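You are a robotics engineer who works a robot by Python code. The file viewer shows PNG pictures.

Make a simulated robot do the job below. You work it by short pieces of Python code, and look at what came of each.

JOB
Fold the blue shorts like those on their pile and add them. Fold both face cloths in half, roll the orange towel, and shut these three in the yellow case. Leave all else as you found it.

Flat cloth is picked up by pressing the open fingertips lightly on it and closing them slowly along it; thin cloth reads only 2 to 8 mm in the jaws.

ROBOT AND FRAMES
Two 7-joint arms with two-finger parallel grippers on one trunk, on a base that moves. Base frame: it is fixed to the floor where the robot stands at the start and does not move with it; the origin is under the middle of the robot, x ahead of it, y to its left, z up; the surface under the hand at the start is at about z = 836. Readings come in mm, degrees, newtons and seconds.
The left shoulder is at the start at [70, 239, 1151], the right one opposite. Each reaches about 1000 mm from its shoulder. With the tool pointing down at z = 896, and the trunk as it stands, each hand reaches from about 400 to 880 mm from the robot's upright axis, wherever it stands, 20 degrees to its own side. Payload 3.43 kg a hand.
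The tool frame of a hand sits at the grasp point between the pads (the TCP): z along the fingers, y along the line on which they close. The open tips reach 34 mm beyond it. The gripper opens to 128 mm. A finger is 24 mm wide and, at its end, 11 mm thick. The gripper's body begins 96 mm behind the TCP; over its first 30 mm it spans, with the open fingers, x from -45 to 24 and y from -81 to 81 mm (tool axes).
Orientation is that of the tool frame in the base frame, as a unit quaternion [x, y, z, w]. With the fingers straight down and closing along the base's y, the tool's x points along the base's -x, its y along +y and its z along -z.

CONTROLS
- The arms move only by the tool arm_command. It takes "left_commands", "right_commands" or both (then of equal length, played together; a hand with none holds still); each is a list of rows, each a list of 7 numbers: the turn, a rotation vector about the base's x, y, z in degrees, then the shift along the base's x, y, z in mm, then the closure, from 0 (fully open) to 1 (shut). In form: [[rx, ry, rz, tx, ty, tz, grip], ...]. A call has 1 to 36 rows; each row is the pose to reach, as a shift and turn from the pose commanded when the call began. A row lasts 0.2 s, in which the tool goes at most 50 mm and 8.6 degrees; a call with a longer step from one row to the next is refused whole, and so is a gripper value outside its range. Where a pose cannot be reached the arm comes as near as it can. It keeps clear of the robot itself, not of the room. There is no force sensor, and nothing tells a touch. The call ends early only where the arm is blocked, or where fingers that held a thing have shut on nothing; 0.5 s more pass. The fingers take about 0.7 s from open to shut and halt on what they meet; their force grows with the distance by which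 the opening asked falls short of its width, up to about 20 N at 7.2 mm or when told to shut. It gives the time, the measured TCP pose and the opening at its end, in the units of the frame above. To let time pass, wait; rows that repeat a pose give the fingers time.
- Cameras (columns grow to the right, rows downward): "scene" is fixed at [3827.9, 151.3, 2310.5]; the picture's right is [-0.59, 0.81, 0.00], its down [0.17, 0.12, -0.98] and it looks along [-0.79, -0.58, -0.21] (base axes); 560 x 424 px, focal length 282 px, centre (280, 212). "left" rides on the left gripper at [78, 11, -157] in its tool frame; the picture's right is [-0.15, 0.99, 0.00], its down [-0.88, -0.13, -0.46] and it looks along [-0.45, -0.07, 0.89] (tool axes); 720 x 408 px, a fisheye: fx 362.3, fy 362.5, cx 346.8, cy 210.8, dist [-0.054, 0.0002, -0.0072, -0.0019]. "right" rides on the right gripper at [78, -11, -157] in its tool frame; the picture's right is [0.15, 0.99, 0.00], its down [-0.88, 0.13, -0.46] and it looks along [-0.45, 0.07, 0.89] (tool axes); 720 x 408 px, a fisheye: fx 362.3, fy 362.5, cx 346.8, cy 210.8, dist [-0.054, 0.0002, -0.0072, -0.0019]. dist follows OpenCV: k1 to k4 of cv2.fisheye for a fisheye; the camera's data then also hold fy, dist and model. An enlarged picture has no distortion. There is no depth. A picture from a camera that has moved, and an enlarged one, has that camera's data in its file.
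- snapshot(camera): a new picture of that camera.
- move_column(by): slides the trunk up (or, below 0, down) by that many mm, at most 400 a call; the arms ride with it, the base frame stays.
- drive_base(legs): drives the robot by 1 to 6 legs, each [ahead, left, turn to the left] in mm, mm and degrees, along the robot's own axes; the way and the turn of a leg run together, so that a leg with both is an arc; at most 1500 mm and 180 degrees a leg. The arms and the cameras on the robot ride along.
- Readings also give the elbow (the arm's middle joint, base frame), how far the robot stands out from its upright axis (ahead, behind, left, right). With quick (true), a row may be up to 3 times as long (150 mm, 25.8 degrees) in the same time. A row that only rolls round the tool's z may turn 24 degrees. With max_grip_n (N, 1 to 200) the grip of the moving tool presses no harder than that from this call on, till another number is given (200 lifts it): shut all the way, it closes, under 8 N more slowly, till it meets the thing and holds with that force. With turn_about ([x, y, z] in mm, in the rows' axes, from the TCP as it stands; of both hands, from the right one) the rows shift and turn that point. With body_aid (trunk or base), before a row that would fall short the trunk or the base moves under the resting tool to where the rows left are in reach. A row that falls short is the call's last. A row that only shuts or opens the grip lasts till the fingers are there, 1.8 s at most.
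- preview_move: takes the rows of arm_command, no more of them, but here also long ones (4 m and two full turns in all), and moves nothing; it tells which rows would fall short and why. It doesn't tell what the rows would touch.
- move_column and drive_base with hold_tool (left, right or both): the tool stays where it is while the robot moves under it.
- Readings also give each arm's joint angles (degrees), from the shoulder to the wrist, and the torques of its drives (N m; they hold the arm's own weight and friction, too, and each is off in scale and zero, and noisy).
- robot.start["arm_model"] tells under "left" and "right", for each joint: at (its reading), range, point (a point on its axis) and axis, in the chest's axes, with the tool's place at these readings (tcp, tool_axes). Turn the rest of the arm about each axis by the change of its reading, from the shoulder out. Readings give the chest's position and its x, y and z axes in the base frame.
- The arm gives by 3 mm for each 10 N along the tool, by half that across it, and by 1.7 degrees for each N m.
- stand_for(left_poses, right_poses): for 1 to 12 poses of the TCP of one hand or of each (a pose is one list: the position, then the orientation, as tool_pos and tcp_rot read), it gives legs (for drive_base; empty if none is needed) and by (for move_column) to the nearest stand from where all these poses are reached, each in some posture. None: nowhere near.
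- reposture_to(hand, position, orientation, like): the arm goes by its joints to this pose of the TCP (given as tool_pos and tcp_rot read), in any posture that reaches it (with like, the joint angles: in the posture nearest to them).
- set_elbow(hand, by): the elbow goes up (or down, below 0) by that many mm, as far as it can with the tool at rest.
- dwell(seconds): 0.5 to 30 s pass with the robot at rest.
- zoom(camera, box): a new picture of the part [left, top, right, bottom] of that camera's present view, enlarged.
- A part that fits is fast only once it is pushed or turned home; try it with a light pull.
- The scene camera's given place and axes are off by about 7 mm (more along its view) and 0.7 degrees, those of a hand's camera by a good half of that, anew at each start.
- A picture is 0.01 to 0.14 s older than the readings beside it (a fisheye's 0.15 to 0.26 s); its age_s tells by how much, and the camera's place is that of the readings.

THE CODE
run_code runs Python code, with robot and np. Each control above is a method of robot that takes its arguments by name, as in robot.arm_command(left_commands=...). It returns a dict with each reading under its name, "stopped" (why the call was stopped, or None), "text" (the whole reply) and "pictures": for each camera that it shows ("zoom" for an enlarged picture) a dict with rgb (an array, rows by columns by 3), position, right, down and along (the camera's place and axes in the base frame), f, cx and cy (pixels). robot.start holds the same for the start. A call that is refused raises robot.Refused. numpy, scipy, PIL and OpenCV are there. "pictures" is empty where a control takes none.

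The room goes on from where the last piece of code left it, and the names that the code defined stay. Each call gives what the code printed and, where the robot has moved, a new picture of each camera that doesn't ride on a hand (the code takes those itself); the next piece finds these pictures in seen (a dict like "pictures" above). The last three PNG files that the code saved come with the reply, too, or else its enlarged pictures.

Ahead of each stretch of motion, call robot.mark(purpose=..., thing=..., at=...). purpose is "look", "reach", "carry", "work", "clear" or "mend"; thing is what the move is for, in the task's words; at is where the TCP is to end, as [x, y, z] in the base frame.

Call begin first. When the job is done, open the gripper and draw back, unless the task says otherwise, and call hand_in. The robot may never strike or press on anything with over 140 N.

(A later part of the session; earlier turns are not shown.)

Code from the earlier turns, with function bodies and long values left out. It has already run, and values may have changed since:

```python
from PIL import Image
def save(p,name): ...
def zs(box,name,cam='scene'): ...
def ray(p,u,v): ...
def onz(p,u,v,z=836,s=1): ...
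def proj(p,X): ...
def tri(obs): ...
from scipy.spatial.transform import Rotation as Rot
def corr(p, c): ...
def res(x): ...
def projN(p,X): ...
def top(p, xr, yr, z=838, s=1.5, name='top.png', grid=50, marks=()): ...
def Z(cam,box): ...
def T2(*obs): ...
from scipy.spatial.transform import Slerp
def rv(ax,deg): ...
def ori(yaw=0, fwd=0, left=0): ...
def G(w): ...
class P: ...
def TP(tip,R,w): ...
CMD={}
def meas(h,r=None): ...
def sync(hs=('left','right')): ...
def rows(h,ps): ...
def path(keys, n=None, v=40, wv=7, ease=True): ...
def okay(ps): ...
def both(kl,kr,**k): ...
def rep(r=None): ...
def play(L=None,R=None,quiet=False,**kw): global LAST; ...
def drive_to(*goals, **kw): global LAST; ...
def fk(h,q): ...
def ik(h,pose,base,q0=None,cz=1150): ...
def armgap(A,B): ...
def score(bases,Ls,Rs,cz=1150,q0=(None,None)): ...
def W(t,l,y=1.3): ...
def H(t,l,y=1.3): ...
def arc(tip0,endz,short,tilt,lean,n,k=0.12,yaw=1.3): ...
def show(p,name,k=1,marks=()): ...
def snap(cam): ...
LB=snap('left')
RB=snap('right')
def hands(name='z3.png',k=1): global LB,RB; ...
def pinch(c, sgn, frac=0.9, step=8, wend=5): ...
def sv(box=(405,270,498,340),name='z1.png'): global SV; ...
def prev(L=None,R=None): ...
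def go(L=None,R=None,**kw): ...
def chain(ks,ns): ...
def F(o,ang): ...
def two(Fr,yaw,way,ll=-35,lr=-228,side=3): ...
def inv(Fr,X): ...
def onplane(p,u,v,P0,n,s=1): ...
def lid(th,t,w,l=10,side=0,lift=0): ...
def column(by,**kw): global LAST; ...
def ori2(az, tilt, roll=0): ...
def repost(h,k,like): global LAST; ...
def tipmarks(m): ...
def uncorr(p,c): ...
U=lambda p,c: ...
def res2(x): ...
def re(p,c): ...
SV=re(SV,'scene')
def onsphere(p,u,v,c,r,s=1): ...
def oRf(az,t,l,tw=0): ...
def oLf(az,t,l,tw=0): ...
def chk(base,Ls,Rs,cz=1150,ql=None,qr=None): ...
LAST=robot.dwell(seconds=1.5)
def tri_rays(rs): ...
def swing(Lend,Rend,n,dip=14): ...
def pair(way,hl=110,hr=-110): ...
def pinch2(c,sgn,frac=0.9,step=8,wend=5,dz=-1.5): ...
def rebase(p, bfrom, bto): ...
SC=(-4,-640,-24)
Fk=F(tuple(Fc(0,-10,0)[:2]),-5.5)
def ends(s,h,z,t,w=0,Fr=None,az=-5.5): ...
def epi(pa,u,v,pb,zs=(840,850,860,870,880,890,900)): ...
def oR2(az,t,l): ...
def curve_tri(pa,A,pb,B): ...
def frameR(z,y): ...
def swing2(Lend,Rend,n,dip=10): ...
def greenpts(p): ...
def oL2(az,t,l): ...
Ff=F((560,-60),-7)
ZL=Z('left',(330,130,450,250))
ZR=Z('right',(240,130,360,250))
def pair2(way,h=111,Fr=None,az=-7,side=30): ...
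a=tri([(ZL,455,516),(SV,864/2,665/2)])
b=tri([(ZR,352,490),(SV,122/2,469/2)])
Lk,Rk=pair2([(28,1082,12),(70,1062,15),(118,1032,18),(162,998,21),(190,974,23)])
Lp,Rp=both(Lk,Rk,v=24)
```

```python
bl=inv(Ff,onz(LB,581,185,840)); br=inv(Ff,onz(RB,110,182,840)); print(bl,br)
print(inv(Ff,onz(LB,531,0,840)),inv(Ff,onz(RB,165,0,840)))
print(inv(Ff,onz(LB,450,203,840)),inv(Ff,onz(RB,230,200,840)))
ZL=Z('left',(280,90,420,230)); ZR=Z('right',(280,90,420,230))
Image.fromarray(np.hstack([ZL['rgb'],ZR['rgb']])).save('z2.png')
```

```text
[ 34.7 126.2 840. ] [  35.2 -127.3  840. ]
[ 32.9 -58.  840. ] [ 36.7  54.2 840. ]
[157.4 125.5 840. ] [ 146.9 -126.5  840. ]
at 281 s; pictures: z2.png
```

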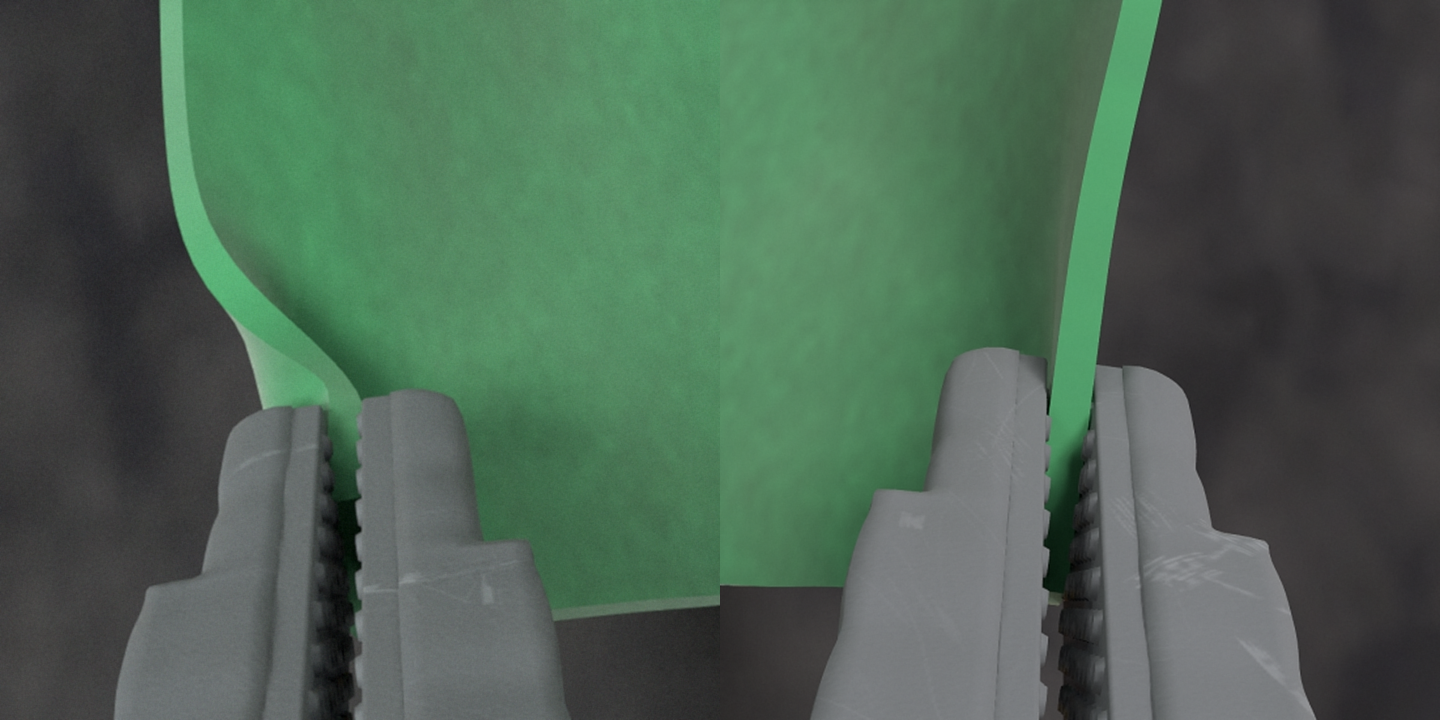

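```python
robot.mark(purpose='work',thing='green face cloth',at=[620,55,882])
way=[(160,958,26),(125,930,29),(95,900,32),(72,874,34),(58,859,35)]
Lk=[CMD['left']]+[TP(Ff(s+4*(i+1)/5,110,z),oL2(-7,t,-28),0) for i,(s,z,t) in enumerate(way)]
Rk=[CMD['right']]+[TP(Ff(s-3*(i+1)/5,-111,z),oR2(-7,t,28),0) for i,(s,z,t) in enumerate(way)]
Lp,Rp=both(Lk,Rk,v=19)
go(Lp,Rp)
hands(); sv((415,270,465,308))
```

```text
t 286.8 stopped None base [49.7, -195.2, -8.2]
  left tip [634.4  41.4 858.1] err [-0.4 -0.3 -0.8] 0.4 w 3.2 q [74, 81, -94, 128, 67, -32, 136] elb [305.0, 434.0, 1149.0]
  right tip [ 600.9 -177.6  857.6] err [ 0.1 -0.8 -1.3] 0.5 w 3.8 q [71, 22, -92, 126, -148, 72, 9] elb [451.0, -626.0, 1047.0]
at 287 s; pictures: scene, z3.png, z1.png
```

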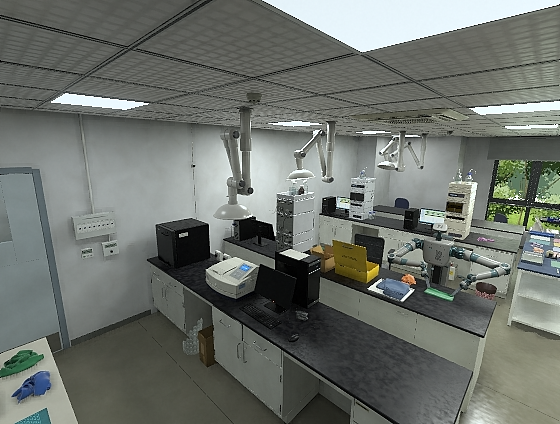

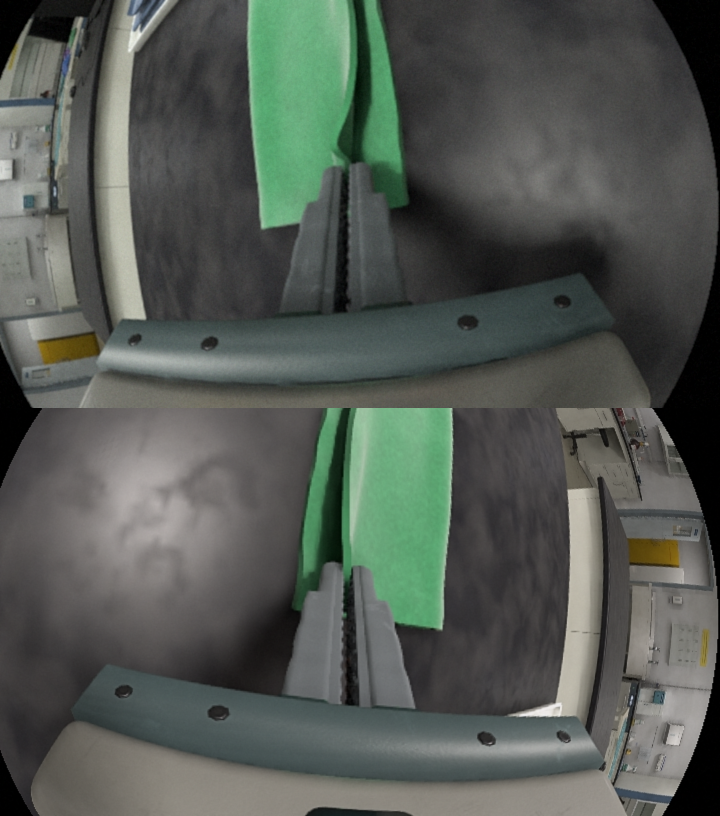

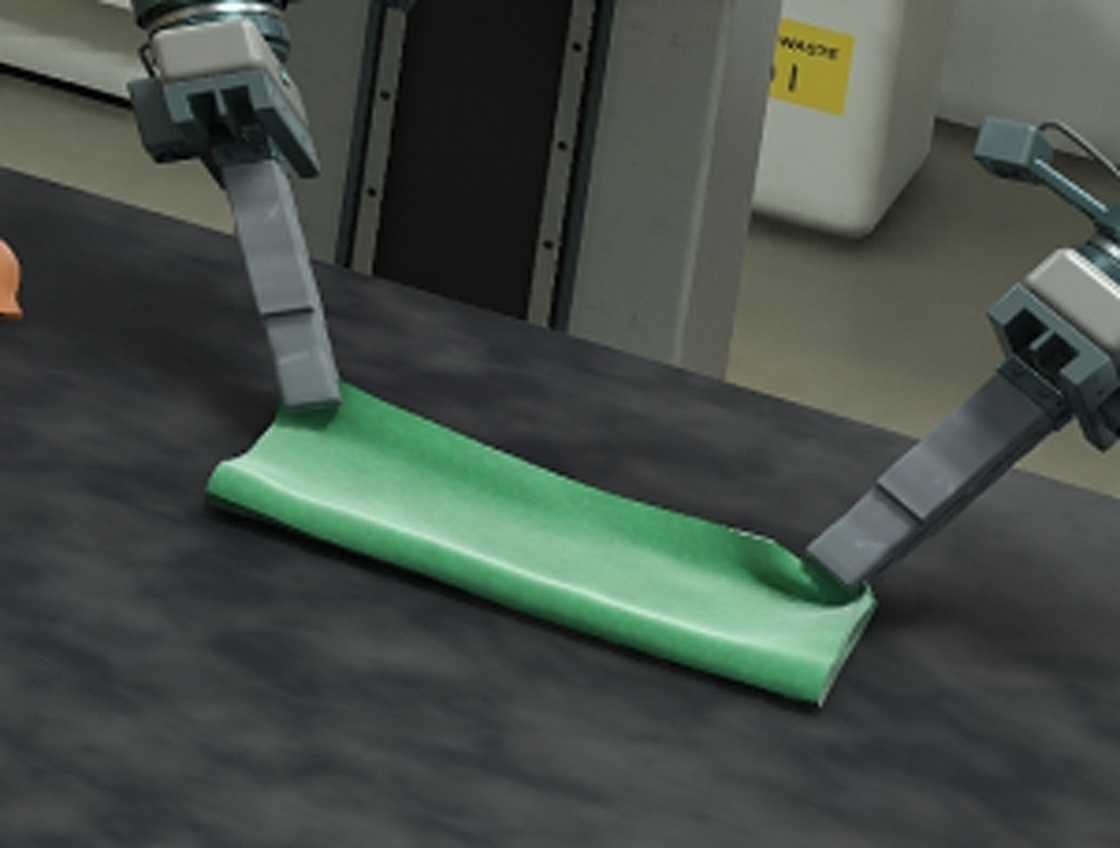

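```python
print('L bottom',inv(Ff,onz(LB,409,205,840)),'fold',inv(Ff,onz(LB,261,229,846)))
print('R bottom',inv(Ff,onz(RB,293,200,840)),'fold',inv(Ff,onz(RB,442,221,846)))
print(inv(Ff,meas('left').tip()),inv(Ff,meas('right').tip()))
ZL=Z('left',(240,60,440,260)); ZR=Z('right',(270,60,470,260))
Image.fromarray(np.hstack([ZL['rgb'],ZR['rgb']])).save('z2.png')
```

```text
L bottom [ 34.7 125.9 840. ] fold [165.6 129.  846. ]
R bottom [  33.7 -127.2  840. ] fold [ 167.4 -126.2  846. ]
[ 61.5 109.8 858.1] [  54.9 -111.7  857.6]
at 287 s; pictures: z2.png
```

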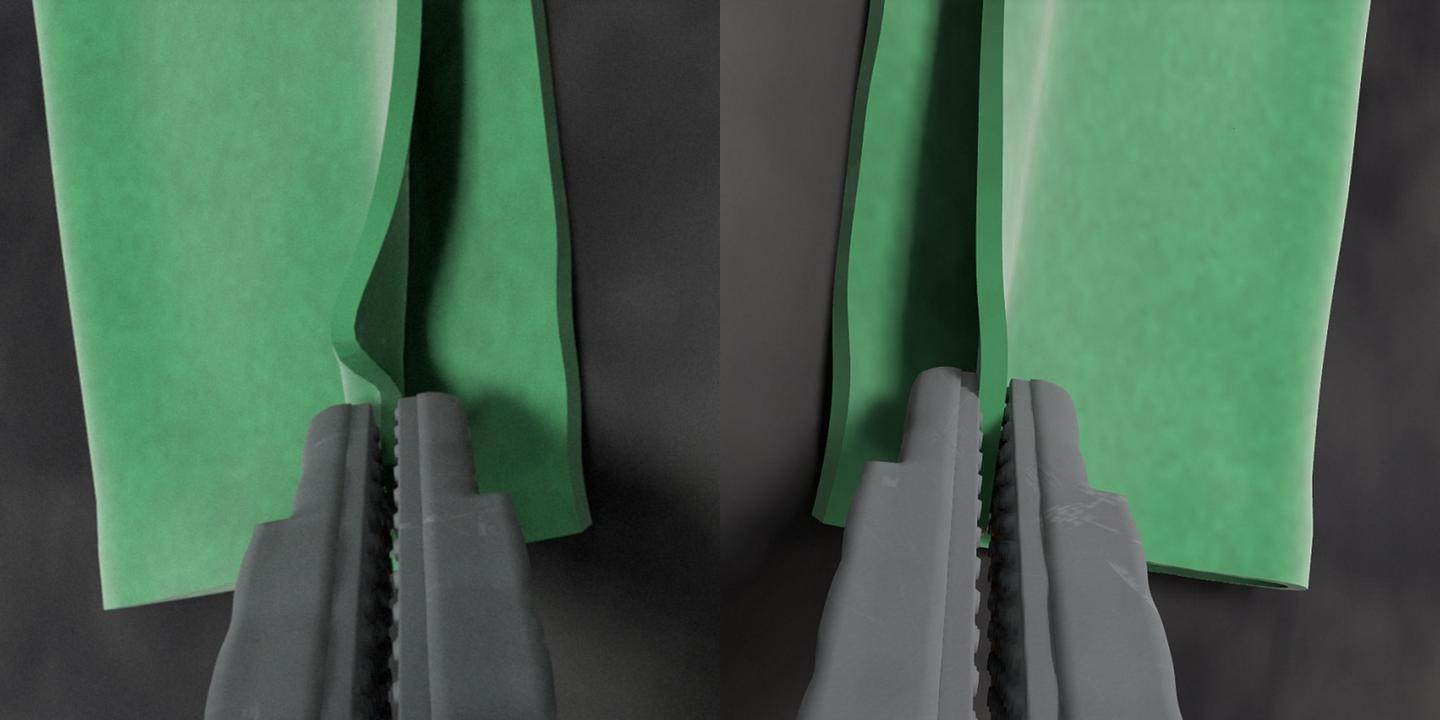

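```python
robot.mark(purpose='clear',thing='green face cloth',at=[590,70,910])
def lr(sl,sr,z,t,w,h=110): return TP(Ff(sl,h,z),oL2(-7,t,-28),w),TP(Ff(sr,-h-1,z),oR2(-7,t,28),w)
way=[lr(54,48,857,36,0),lr(54,48,858,36,14),lr(50,44,859,36,22),lr(38,33,861,36,24),lr(22,18,865,35,26),lr(8,5,876,32,30,114)]
Lp=[w[0] for w in way]; Rp=[w[1] for w in way]
oPL=ori2(-97,11,180); oPR=ori2(83,11,180)
hl=TP(Ff(94,116,886),oPL,46); hr=TP(Ff(94,-116,886),oPR,46)
mid=lambda a,b,t,tip,w: TP(tip,Slerp([0,1],Rot.concatenate([a.R,b.R]))(t),w)
L2,R2=both([Lp[-1],mid(Lp[-1],hl,0.5,Ff(35,128,905),40),hl],[Rp[-1],mid(Rp[-1],hr,0.5,Ff(35,-128,905),40),hr],v=30,wv=8)
print(len(L2)); print(prev(Lp+L2,Rp+R2))
b0=tuple(LAST['robot x, y, heading']); chk(b0,[hl],[hr],cz=1178)
go(Lp,Rp)
hands(); sv((415,270,465,308))
```

```text
16
True
L 0 [88, 60, -92, 105, 96, -79, 46] R 0 [72, 8, -69, 92, -106, 97, 77] gap 314
t 288.6 stopped None base [49.7, -195.2, -8.2]
  left tip [581.   52.2 874.4] err [-0.9 -0.2 -1.6] 0.3 w 29.4 q [73, 88, -92, 135, 70, -36, 136] elb [263.0, 448.0, 1162.0]
  right tip [ 550.5 -175.5  873.7] err [-0.4 -0.7 -2.3] 0.3 w 29.4 q [71, 21, -90, 134, -145, 79, 13] elb [453.0, -621.0, 1045.0]
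at 289 s; pictures: scene, z3.png, z1.png
```

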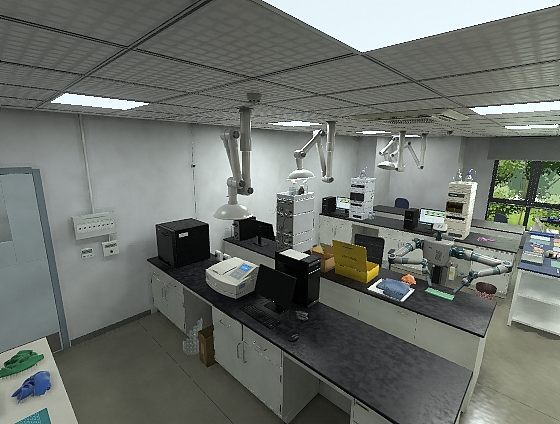

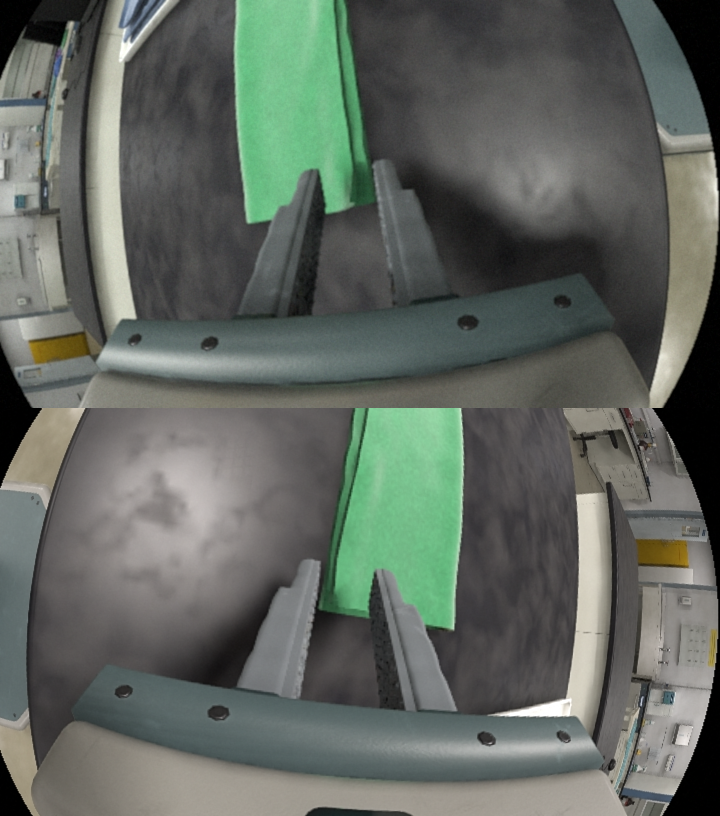

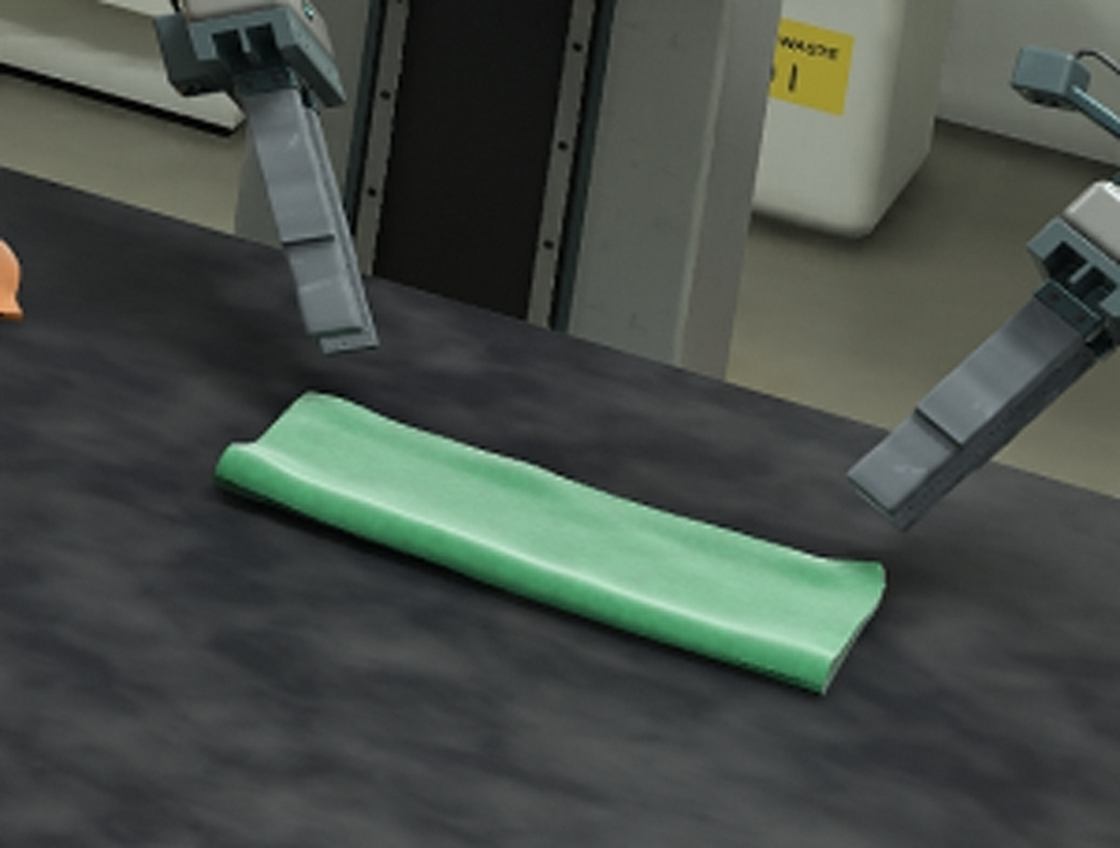

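```python
ZL=Z('left',(230,40,430,240)); ZR=Z('right',(280,40,480,240))
Image.fromarray(np.hstack([ZL['rgb'],ZR['rgb']])).save('z2.png')
```

```text
at 289 s; pictures: z2.png
```

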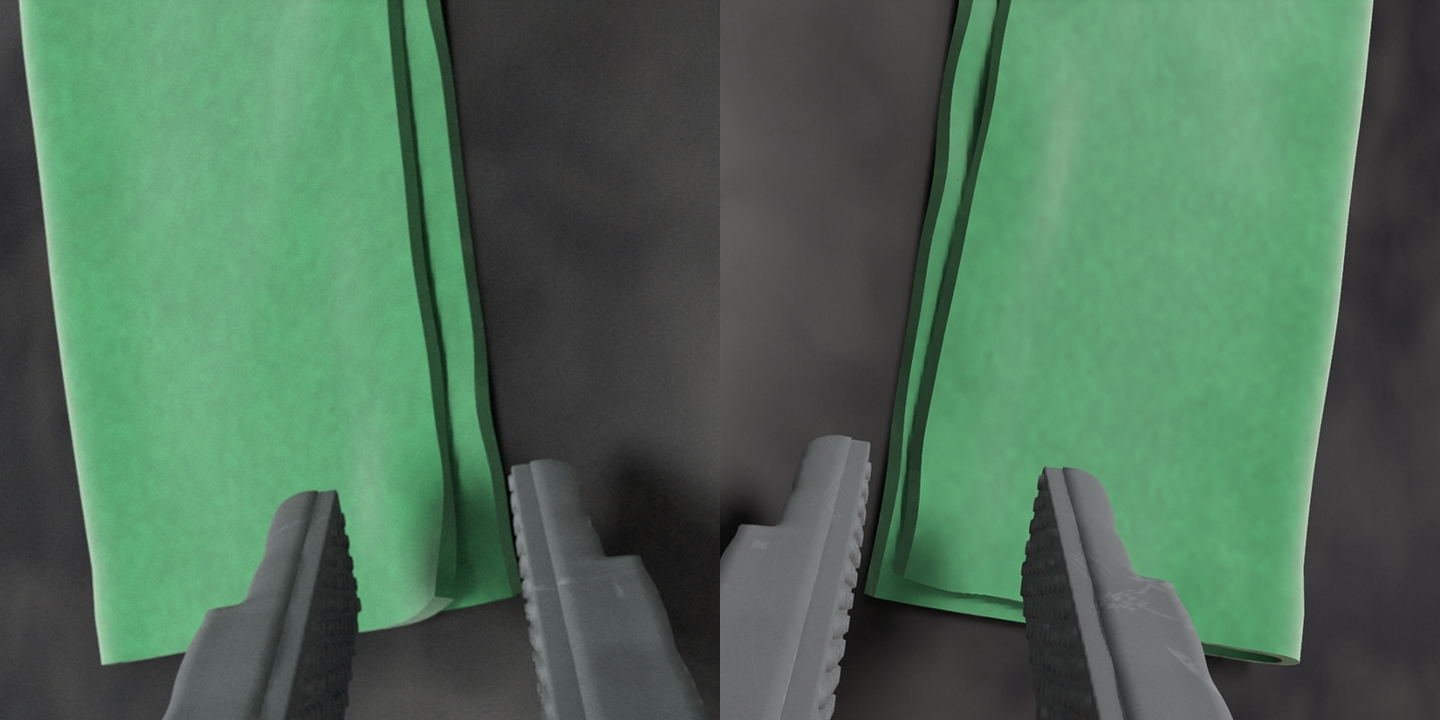

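```python
for nm,p,tp,bt in [('L',ZL,(391,40),(432,40)),('L',ZL,(415,280),(468,280)),('L',ZL,(436,590),(506,590)),('R',ZR,(262,130),(228,130)),('R',ZR,(222,330),(200,330)),('R',ZR,(184,575),(157,590))]:
    print(nm,inv(Ff,onz(p,*tp,846)),inv(Ff,onz(p,*bt,841)))
print(inv(Ff,onz(ZL,101,664,846)),inv(Ff,onz(ZR,581,662,846)))
print(tri([(ZL,391,40),(ZR,288,0)]))
```

```text
L [ 22.    5.2 846. ] [ 15.    6.4 841. ]
L [ 23.7  56.2 846. ] [ 13.7  58.2 841. ]
L [ 28.4 121.9 846. ] [ 14.1 123.8 841. ]
R [ 20.6 -29.3 846. ] [ 15.3 -29.8 841. ]
R [ 17.  -72.9 846. ] [ 14.9 -72.7 841. ]
R [  15.5 -124.5  846. ] [  12.6 -128.2  841. ]
[142.4 127.5 846. ] [ 149.  -129.9  846. ]
(array([585.5, -60.7, 841.8]), [0.4, 0.4])
at 289 s; pictures: none, as the robot has not moved
```

```python
robot.mark(purpose='reach',thing='folded green face cloth',at=[648,52,918])
hl=TP(Ff(75,115,884),oPL,46); hr=TP(Ff(76,-117,884),oPR,46)
L2,R2=both([CMD['left'],mid(CMD['left'],hl,0.5,Ff(35,126,902),40),hl],[CMD['right'],mid(CMD['right'],hr,0.5,Ff(35,-126,902),40),hr],v=30,wv=8)
go(L2,R2)
hands(); sv((415,262,475,307))
top(LB,(540,740),(-230,90),z=841,s=3,name='top.png')
```

```text
t 292.5 stopped None base [49.7, -195.1, -8.2]
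  left tip [647.8  45.1 883. ] err [-0.7  0.1 -1. ] 0.3 w 44.5 q [88, 62, -92, 110, 95, -79, 48] elb [436.0, 357.0, 1170.0]
  right tip [ 621.6 -186.1  882.1] err [ 0.3 -0.8 -1.9] 0.3 w 45.4 q [70, 9, -68, 97, -107, 98, 80] elb [484.0, -536.0, 1046.0]
at 293 s; pictures: scene, z3.png, z1.png, top.png
```

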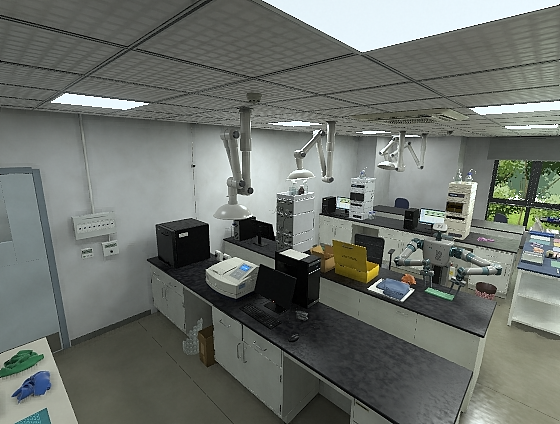

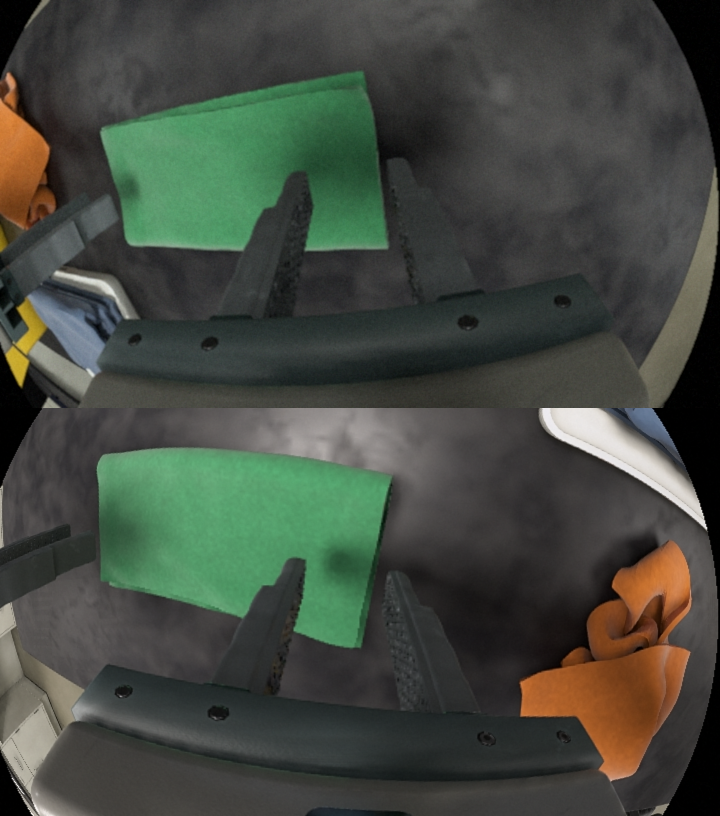

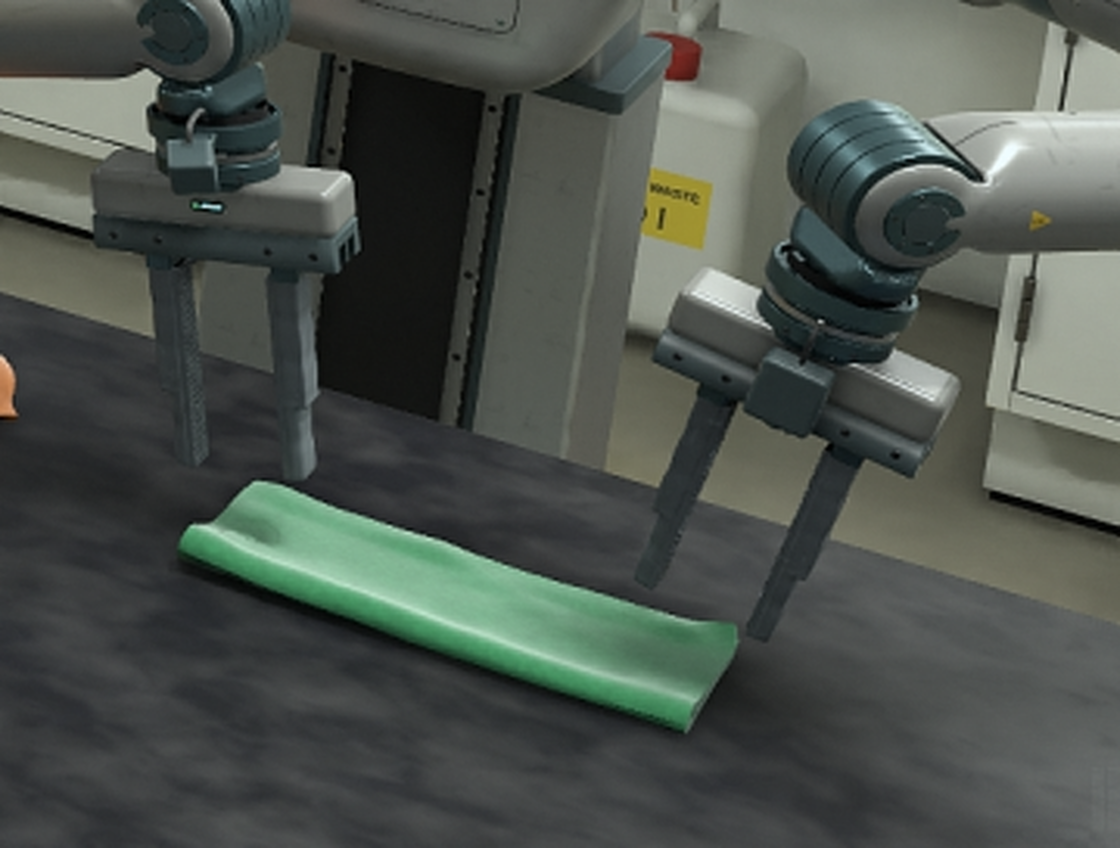

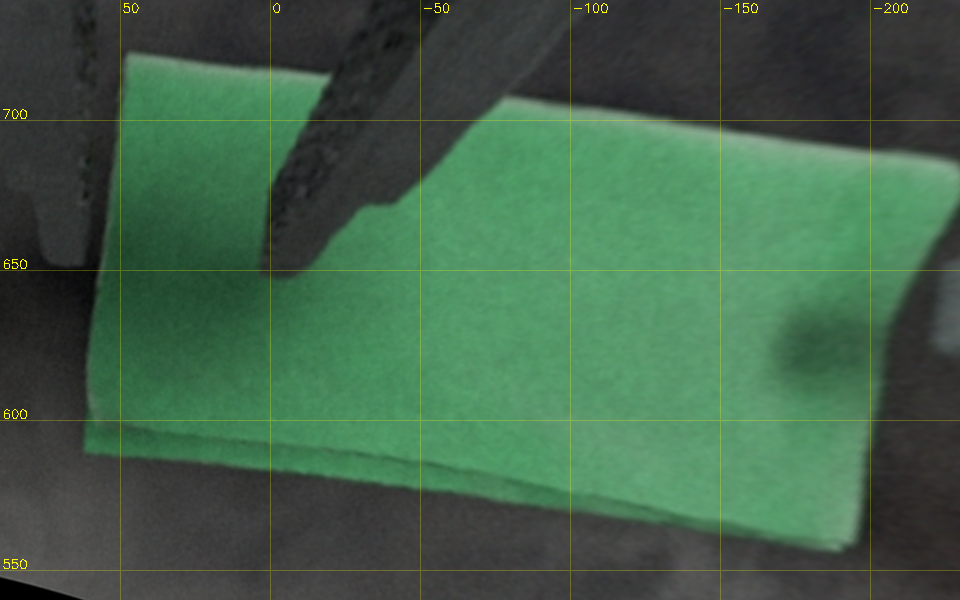

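```python
er=inv(Ff,onz(RB,378,150,838)); el=inv(Ff,onz(LB,378,140,839)); print(er,el)
Lp,Rp=both([CMD['left'],TP(Ff(77,el[1]+4-22.5,840.5),oPL,46)],[CMD['right'],TP(Ff(76,er[1]-4+22.5,841),oPR,46)],v=14)
print(oPL.apply([0,1,0]),oPR.apply([0,1,0]))
Lp+=pinch2(Lp[-1],-1,step=6,wend=8,dz=-1.0); Rp+=pinch2(Rp[-1],-1,step=6,wend=8,dz=-1.5)
for a,b in zip(Lp,Rp): print(inv(Ff,a.tip()),inv(Ff,b.tip()),a.w)
```

```text
[  84.9 -129.6  838. ] [ 62.2 128.  839. ]
[ 0.12  0.97 -0.19] [-0.12 -0.97 -0.19]
[ 75.4 113.9 875.2] [  76.  -115.8  875.3] 46.0
[ 76.  112.2 862.3] [  76.  -114.1  862.5] 46.0
[ 76.6 110.6 849.3] [  76.  -112.3  849.7] 46.0
[ 77.  109.5 840.5] [  76.  -111.1  841. ] 46.0
[ 77.  106.8 840.4] [  76.  -108.4  840.8] 40.0
[ 77.  104.1 840.2] [  76.  -105.7  840.6] 34.0
[ 77.  101.4 840.1] [  76.  -103.   840.4] 28.0
[ 77.   98.7 839.9] [  76.  -100.3  840.1] 22.0
[ 77.   96.  839.8] [ 76.  -97.6 839.9] 16.0
[ 77.   92.4 839.6] [ 76.  -94.  839.7] 0.0
[ 77.   92.4 839.5] [ 76.  -94.  839.5] 0.0
at 293 s; pictures: none, as the robot has not moved
```

```python
Lp.insert(4,Lp[3]); Rp.insert(4,Rp[3])
go(Lp,Rp)
hands(); sv((415,262,475,307))
```

```text
t 295.5 stopped None base [49.7, -195.1, -8.2]
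  left tip [647.2  21.9 841.8] err [-0.7 -0.4  2.3] 0.4 w 9.3 q [84, 59, -92, 110, 91, -75, 51] elb [450.0, 343.0, 1150.0]
  right tip [ 623.6 -163.1  840.7] err [-0.5 -0.8  1.1] 0.5 w 10.2 q [68, 7, -71, 93, -110, 95, 79] elb [480.0, -517.0, 1025.0]
at 296 s; pictures: scene, z3.png, z1.png
```

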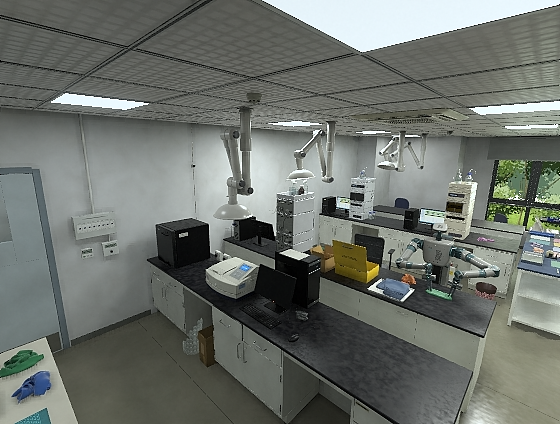

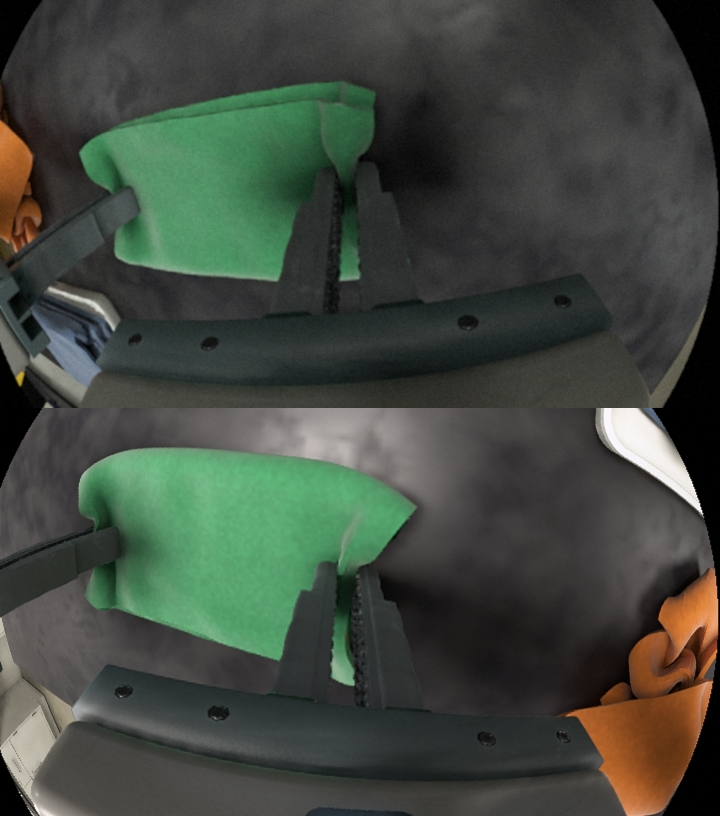

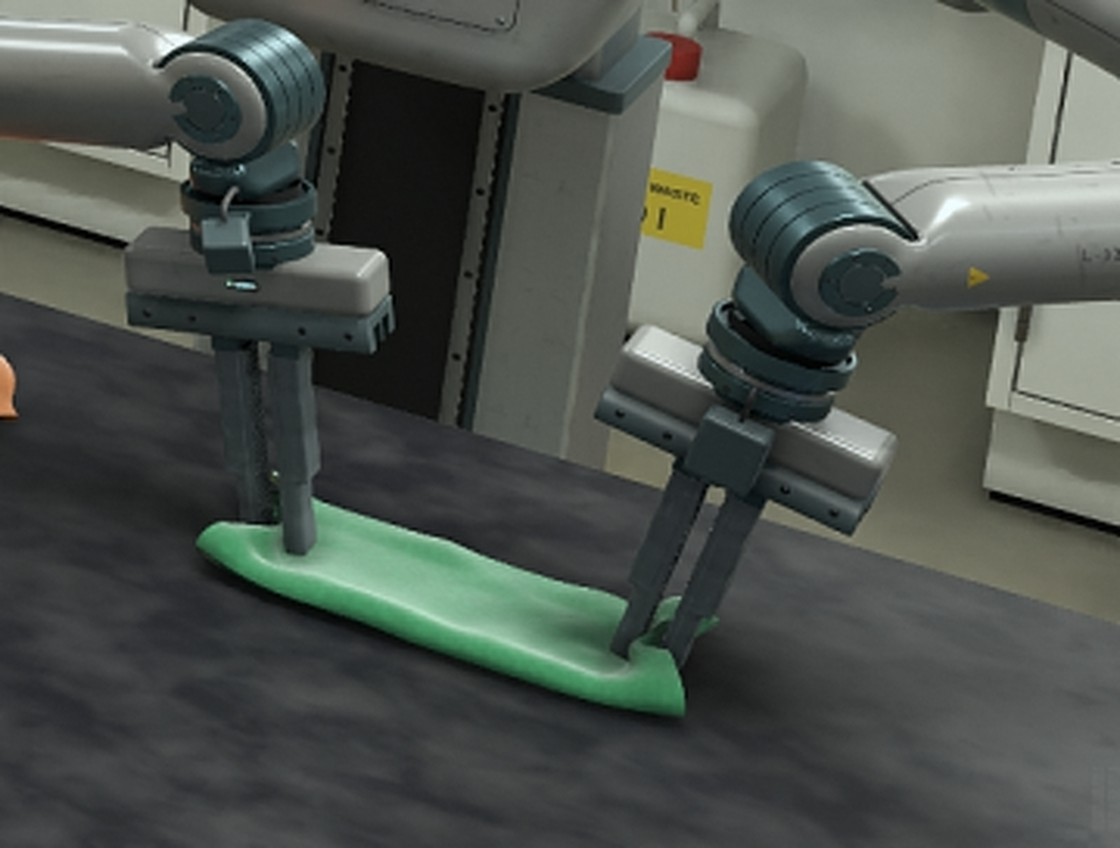

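```python
def ends(s,h,z,t,w=0,Fr=None,az=-5.5):
    Fr=Fr or Fk
    return TP(Fr(s,h,z),ori2(az-90,t,180),w),TP(Fr(s,-h,z),ori2(az+90,t,180),w)
b0=tuple(LAST['robot x, y, heading'])
Lt,Rt=ends(-68,80,1065,13); L0=rebase(Lt,SC,b0); R0=rebase(Rt,SC,b0)
a1=ends(76,84,880,12,Fr=Ff,az=-7); a2=ends(76,80,950,13,Fr=Ff,az=-7)
Lm=mid(a2[0],L0,0.5,(a2[0].tip()+L0.tip())/2+[0,0,20],0); Rm=mid(a2[1],R0,0.5,(a2[1].tip()+R0.tip())/2+[0,0,20],0)
robot.mark(purpose='carry',thing='folded green face cloth',at=[606,-1036,1098])
Lp,Rp=both([CMD['left'],a1[0],a2[0],Lm,L0],[CMD['right'],a1[1],a2[1],Rm,R0],v=28)
print(len(Lp),[round(np.linalg.norm(a.tip()-b.tip())) for a,b in zip(Lp,Rp)])
go(Lp,Rp)
hands(); sv((385,235,465,296))
```

```text
16 [178, 169, 165, 162, 160, 160, 160, 160, 161, 160, 160, 160, 160, 160, 160, 160]
t 300.1 stopped None base [49.7, -195.2, -8.2]
  left tip [ 711.5 -254.3 1064.1] err [-0.4 -0.4 -0.9] 0.3 w 7.7 q [103, 23, -87, 87, 103, -86, 83] elb [566.0, 115.0, 1272.0]
  right tip [ 740.5 -412.1 1063.5] err [ 0.1 -1.  -1.5] 0.3 w 9.0 q [94, 22, -72, 67, -82, 103, 29] elb [468.0, -633.0, 1219.0]
at 300 s; pictures: scene, z3.png, z1.png
```

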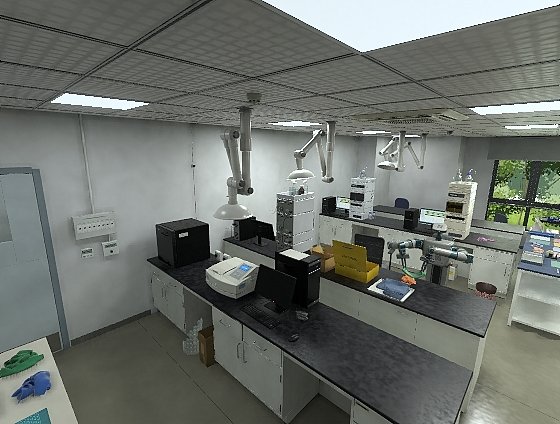

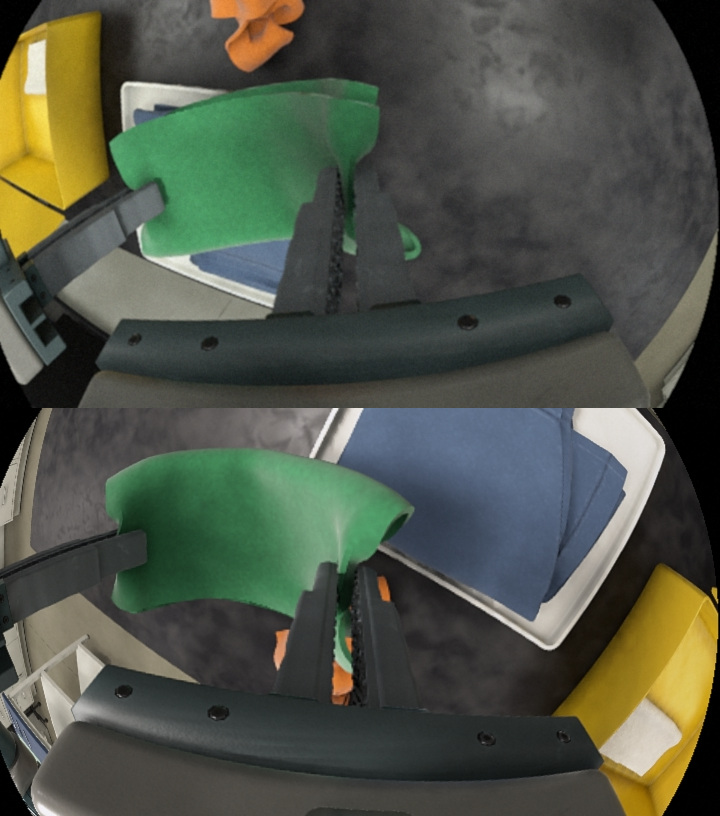

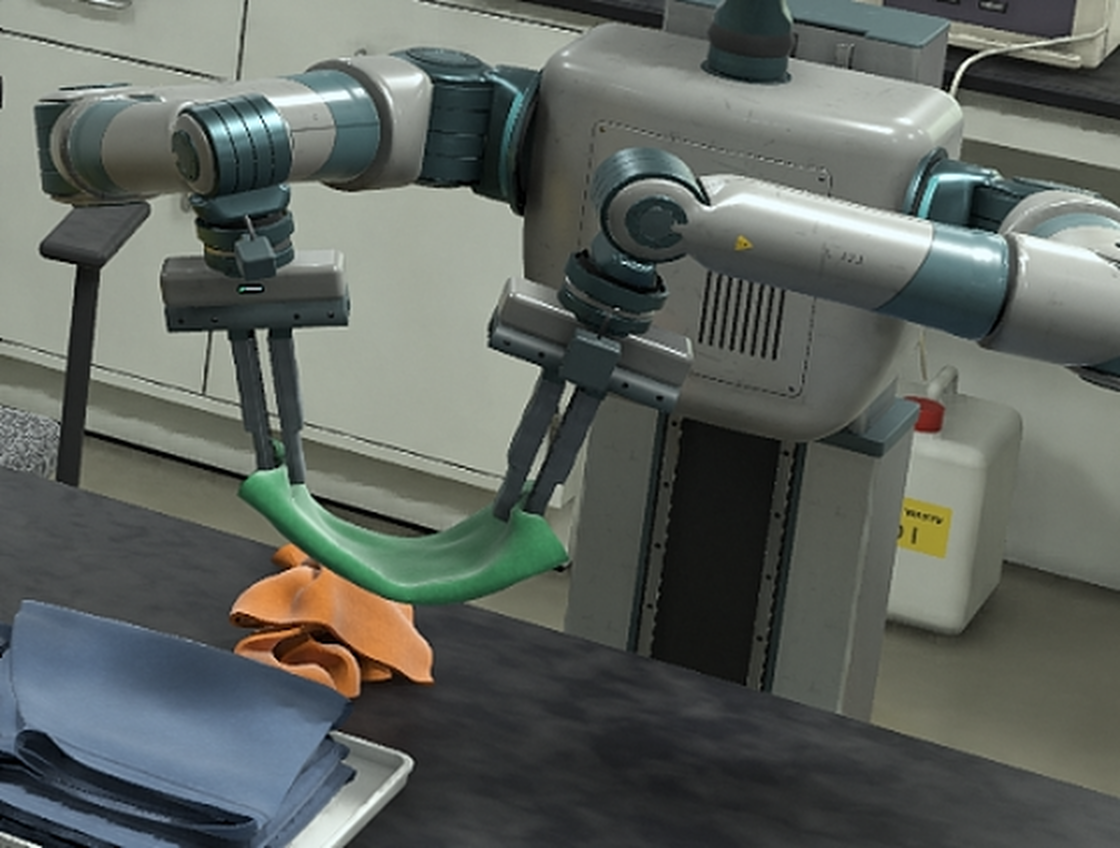

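```python
RB_pile=RB; LB_pile=LB
top(RB,(660,1000),(-720,-280),z=890,s=2,name='top.png')
drive_to((18,-420,-16),SC)
hands()
```

```text
legs [[16.1, -226.6, -7.8], [54.6, -214.4, -8.0]]
t 303.5 stopped None base [-0.8, -632.4, -24.1]
  left tip [ 619.5 -871.2 1062.7] err [0. 0. 0.] 0.0 w 8.0 q [103, 23, -87, 87, 103, -86, 84] elb [579.0, -475.0, 1271.0]
  right tip [  604.6 -1031.4  1062.6] err [0. 0. 0.] 0.0 w 8.6 q [94, 22, -72, 67, -82, 103, 29] elb [283.0, -1169.0, 1219.0]
at 304 s; pictures: scene, top.png, z3.png
```

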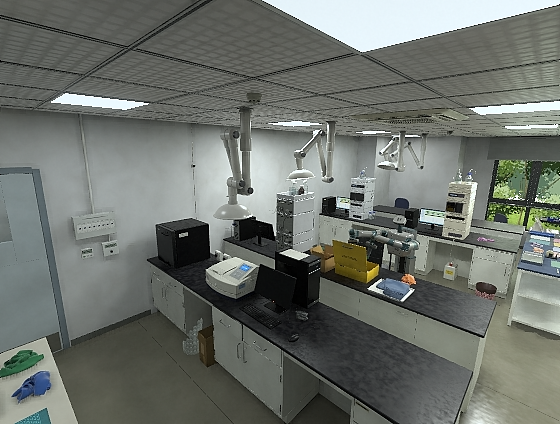

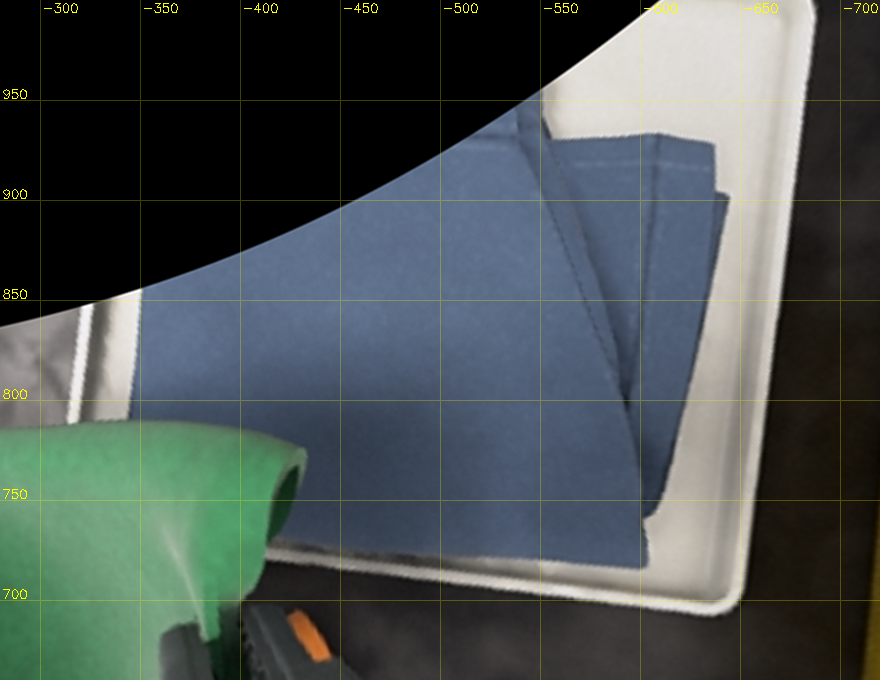

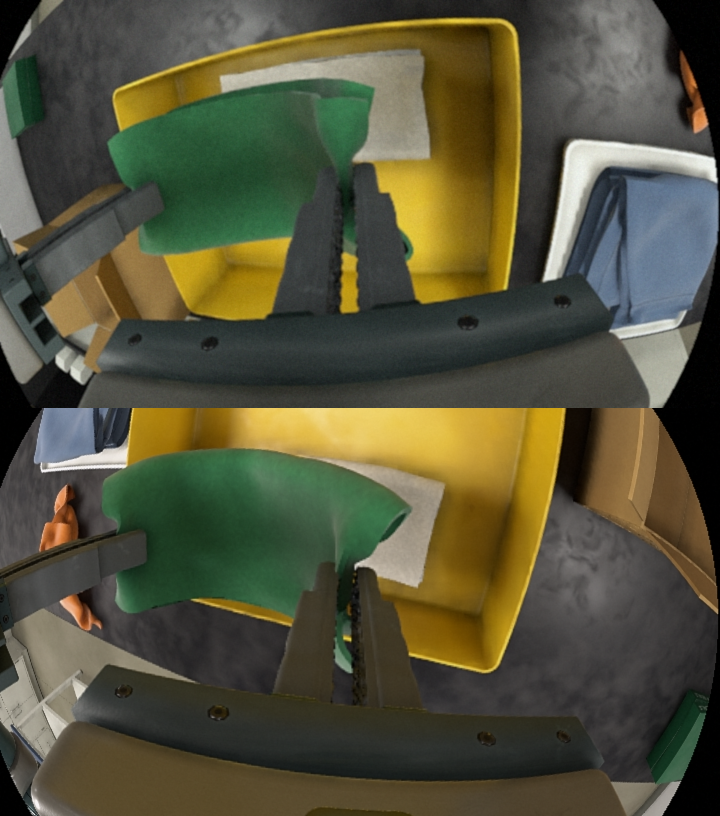

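```python
for p,u,v in [(LB,421,49),(LB,430,158),(LB,221,75),(RB,445,76),(RB,421,179)]:
    print('white',inv(Fk,onz(p,u,v,849)))
for p,u,v in [(LB,514,21),(LB,519,150),(LB,114,92),(LB,350,28),(RB,494,264),(RB,563,0)]:
    print('rim',inv(Fk,onz(p,u,v,968)))
print(inv(Fk,CMD['left'].tip()),inv(Fk,CMD['right'].tip()))
way=[ends(-69,80,965,11),ends(-69,81,905,8),ends(-69,88,876,5),ends(-69,94,859,3)]
Lk=[CMD['left']]+[w[0] for w in way]; Rk=[CMD['right']]+[w[1] for w in way]
Lp,Rp=both(Lk,Rk,v=24)
print(prev(Lp,Rp))
b0=tuple(LAST['robot x, y, heading'])
r=ik('right',Rp[-1],b0,LAST['right_joint angles'],1178); print(r)
```

```text
white [-129.8  125.8  849. ]
white [ -2.4 124.9 849. ]
white [-134.9 -123.3  849. ]
white [  -5.2 -126.4  849. ]
white [-129.3 -124.6  849. ]
rim [-157.   205.2  968. ]
rim [-51.6 205.  968. ]
rim [-157.9 -201.4  968. ]
rim [-157.6   78.   968. ]
rim [-150.7 -205.6  968. ]
rim [  93.5 -205.3  968. ]
[ -66.1   85.8 1062.7] [ -65.5  -75.1 1062.6]
True
(array([ 80.74,  23.42, -81.34,  72.82, -96.8 ,  90.88,  30.06]), np.float64(0.0006473479069059172), array([[    0.05,  -812.22,  1178.6 ],
       [  -31.06,  -881.78,  1178.6 ],
       [   54.48,  -975.88,  1160.09],
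       [  278.26, -1174.15,  1119.95],
       [  389.75, -1158.75,  1119.11],
       [  597.91, -1063.96,  1128.64],
       [  598.22, -1061.1 ,  1073.71]]))
at 304 s; pictures: scene
```

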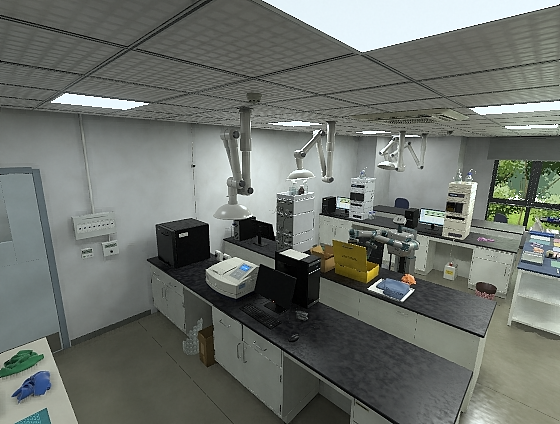

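```python
robot.mark(purpose='carry',thing='folded green face cloth',at=[600,-1052,893])
go(Lp,Rp)
hands()
```

```text
t 306.5 stopped None base [-0.8, -632.2, -24.0]
  left tip [ 617.4 -860.7  859.8] err [0.1 2.1 0.8] 0.2 w 8.0 q [90, 19, -97, 86, 90, -80, 85] elb [585.0, -509.0, 1172.0]
  right tip [  599.3 -1048.1   859.8] err [-0.1  2.   0.8] 0.3 w 8.3 q [81, 24, -81, 74, -97, 91, 31] elb [275.0, -1174.0, 1122.0]
at 307 s; pictures: scene, z3.png
```

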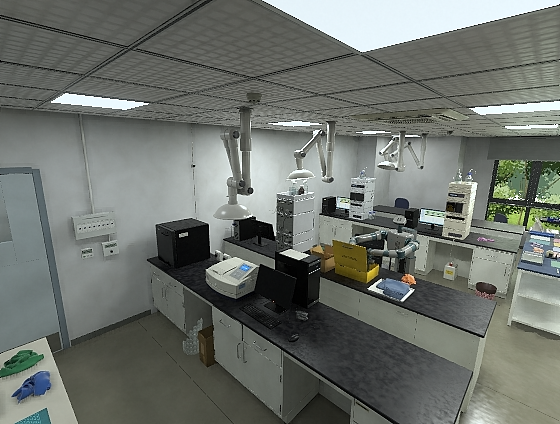

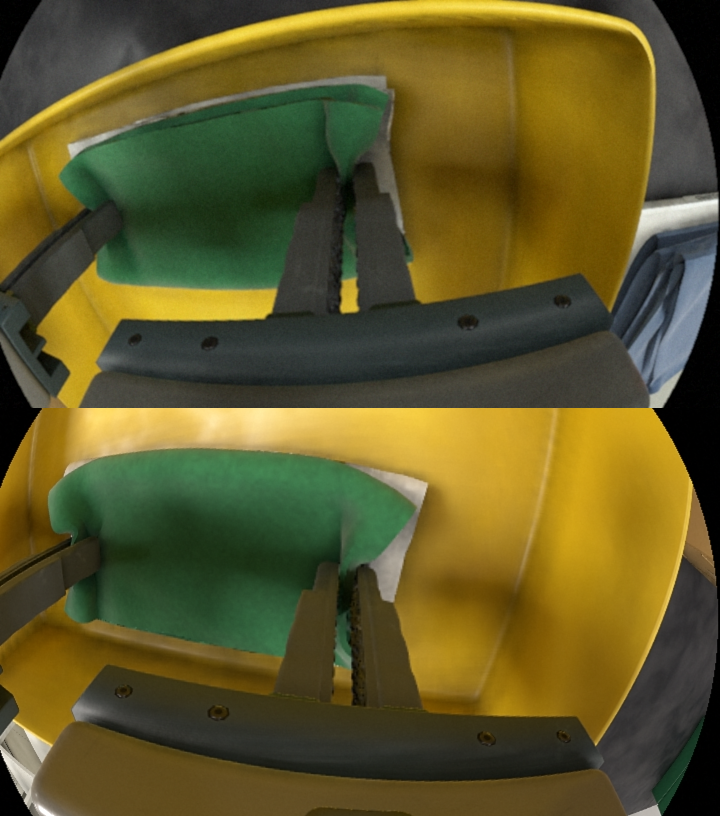

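```python
robot.mark(purpose='clear',thing='folded green face cloth',at=[598,-1070,935])
way=[ends(-69,98,860,3,18),ends(-69,103,860,3,28),ends(-69,108,861,3,38),ends(-69,113,863,3,48),ends(-69,114,877,3,52),ends(-69,114,902,3,52)]
go([w[0] for w in way],[w[1] for w in way])
hands()
ZL=Z('left',(100,50,440,290)); ZR=Z('right',(60,30,420,270))
Image.fromarray(np.vstack([ZL['rgb'],ZR['rgb']])).resize((1080,1224)).save('z2.png')
```

```text
t 308.8 stopped None base [-0.8, -632.2, -24.0]
  left tip [ 619.2 -841.2  902.1] err [-0.1  1.7  0.1] 0.1 w 51.8 q [93, 22, -95, 89, 93, -83, 85] elb [588.0, -488.0, 1198.0]
  right tip [  597.9 -1068.1   901.4] err [ 0.5  1.7 -0.6] 0.1 w 52.5 q [84, 25, -80, 73, -95, 94, 29] elb [271.0, -1182.0, 1145.0]
at 309 s; pictures: scene, z3.png, z2.png
```

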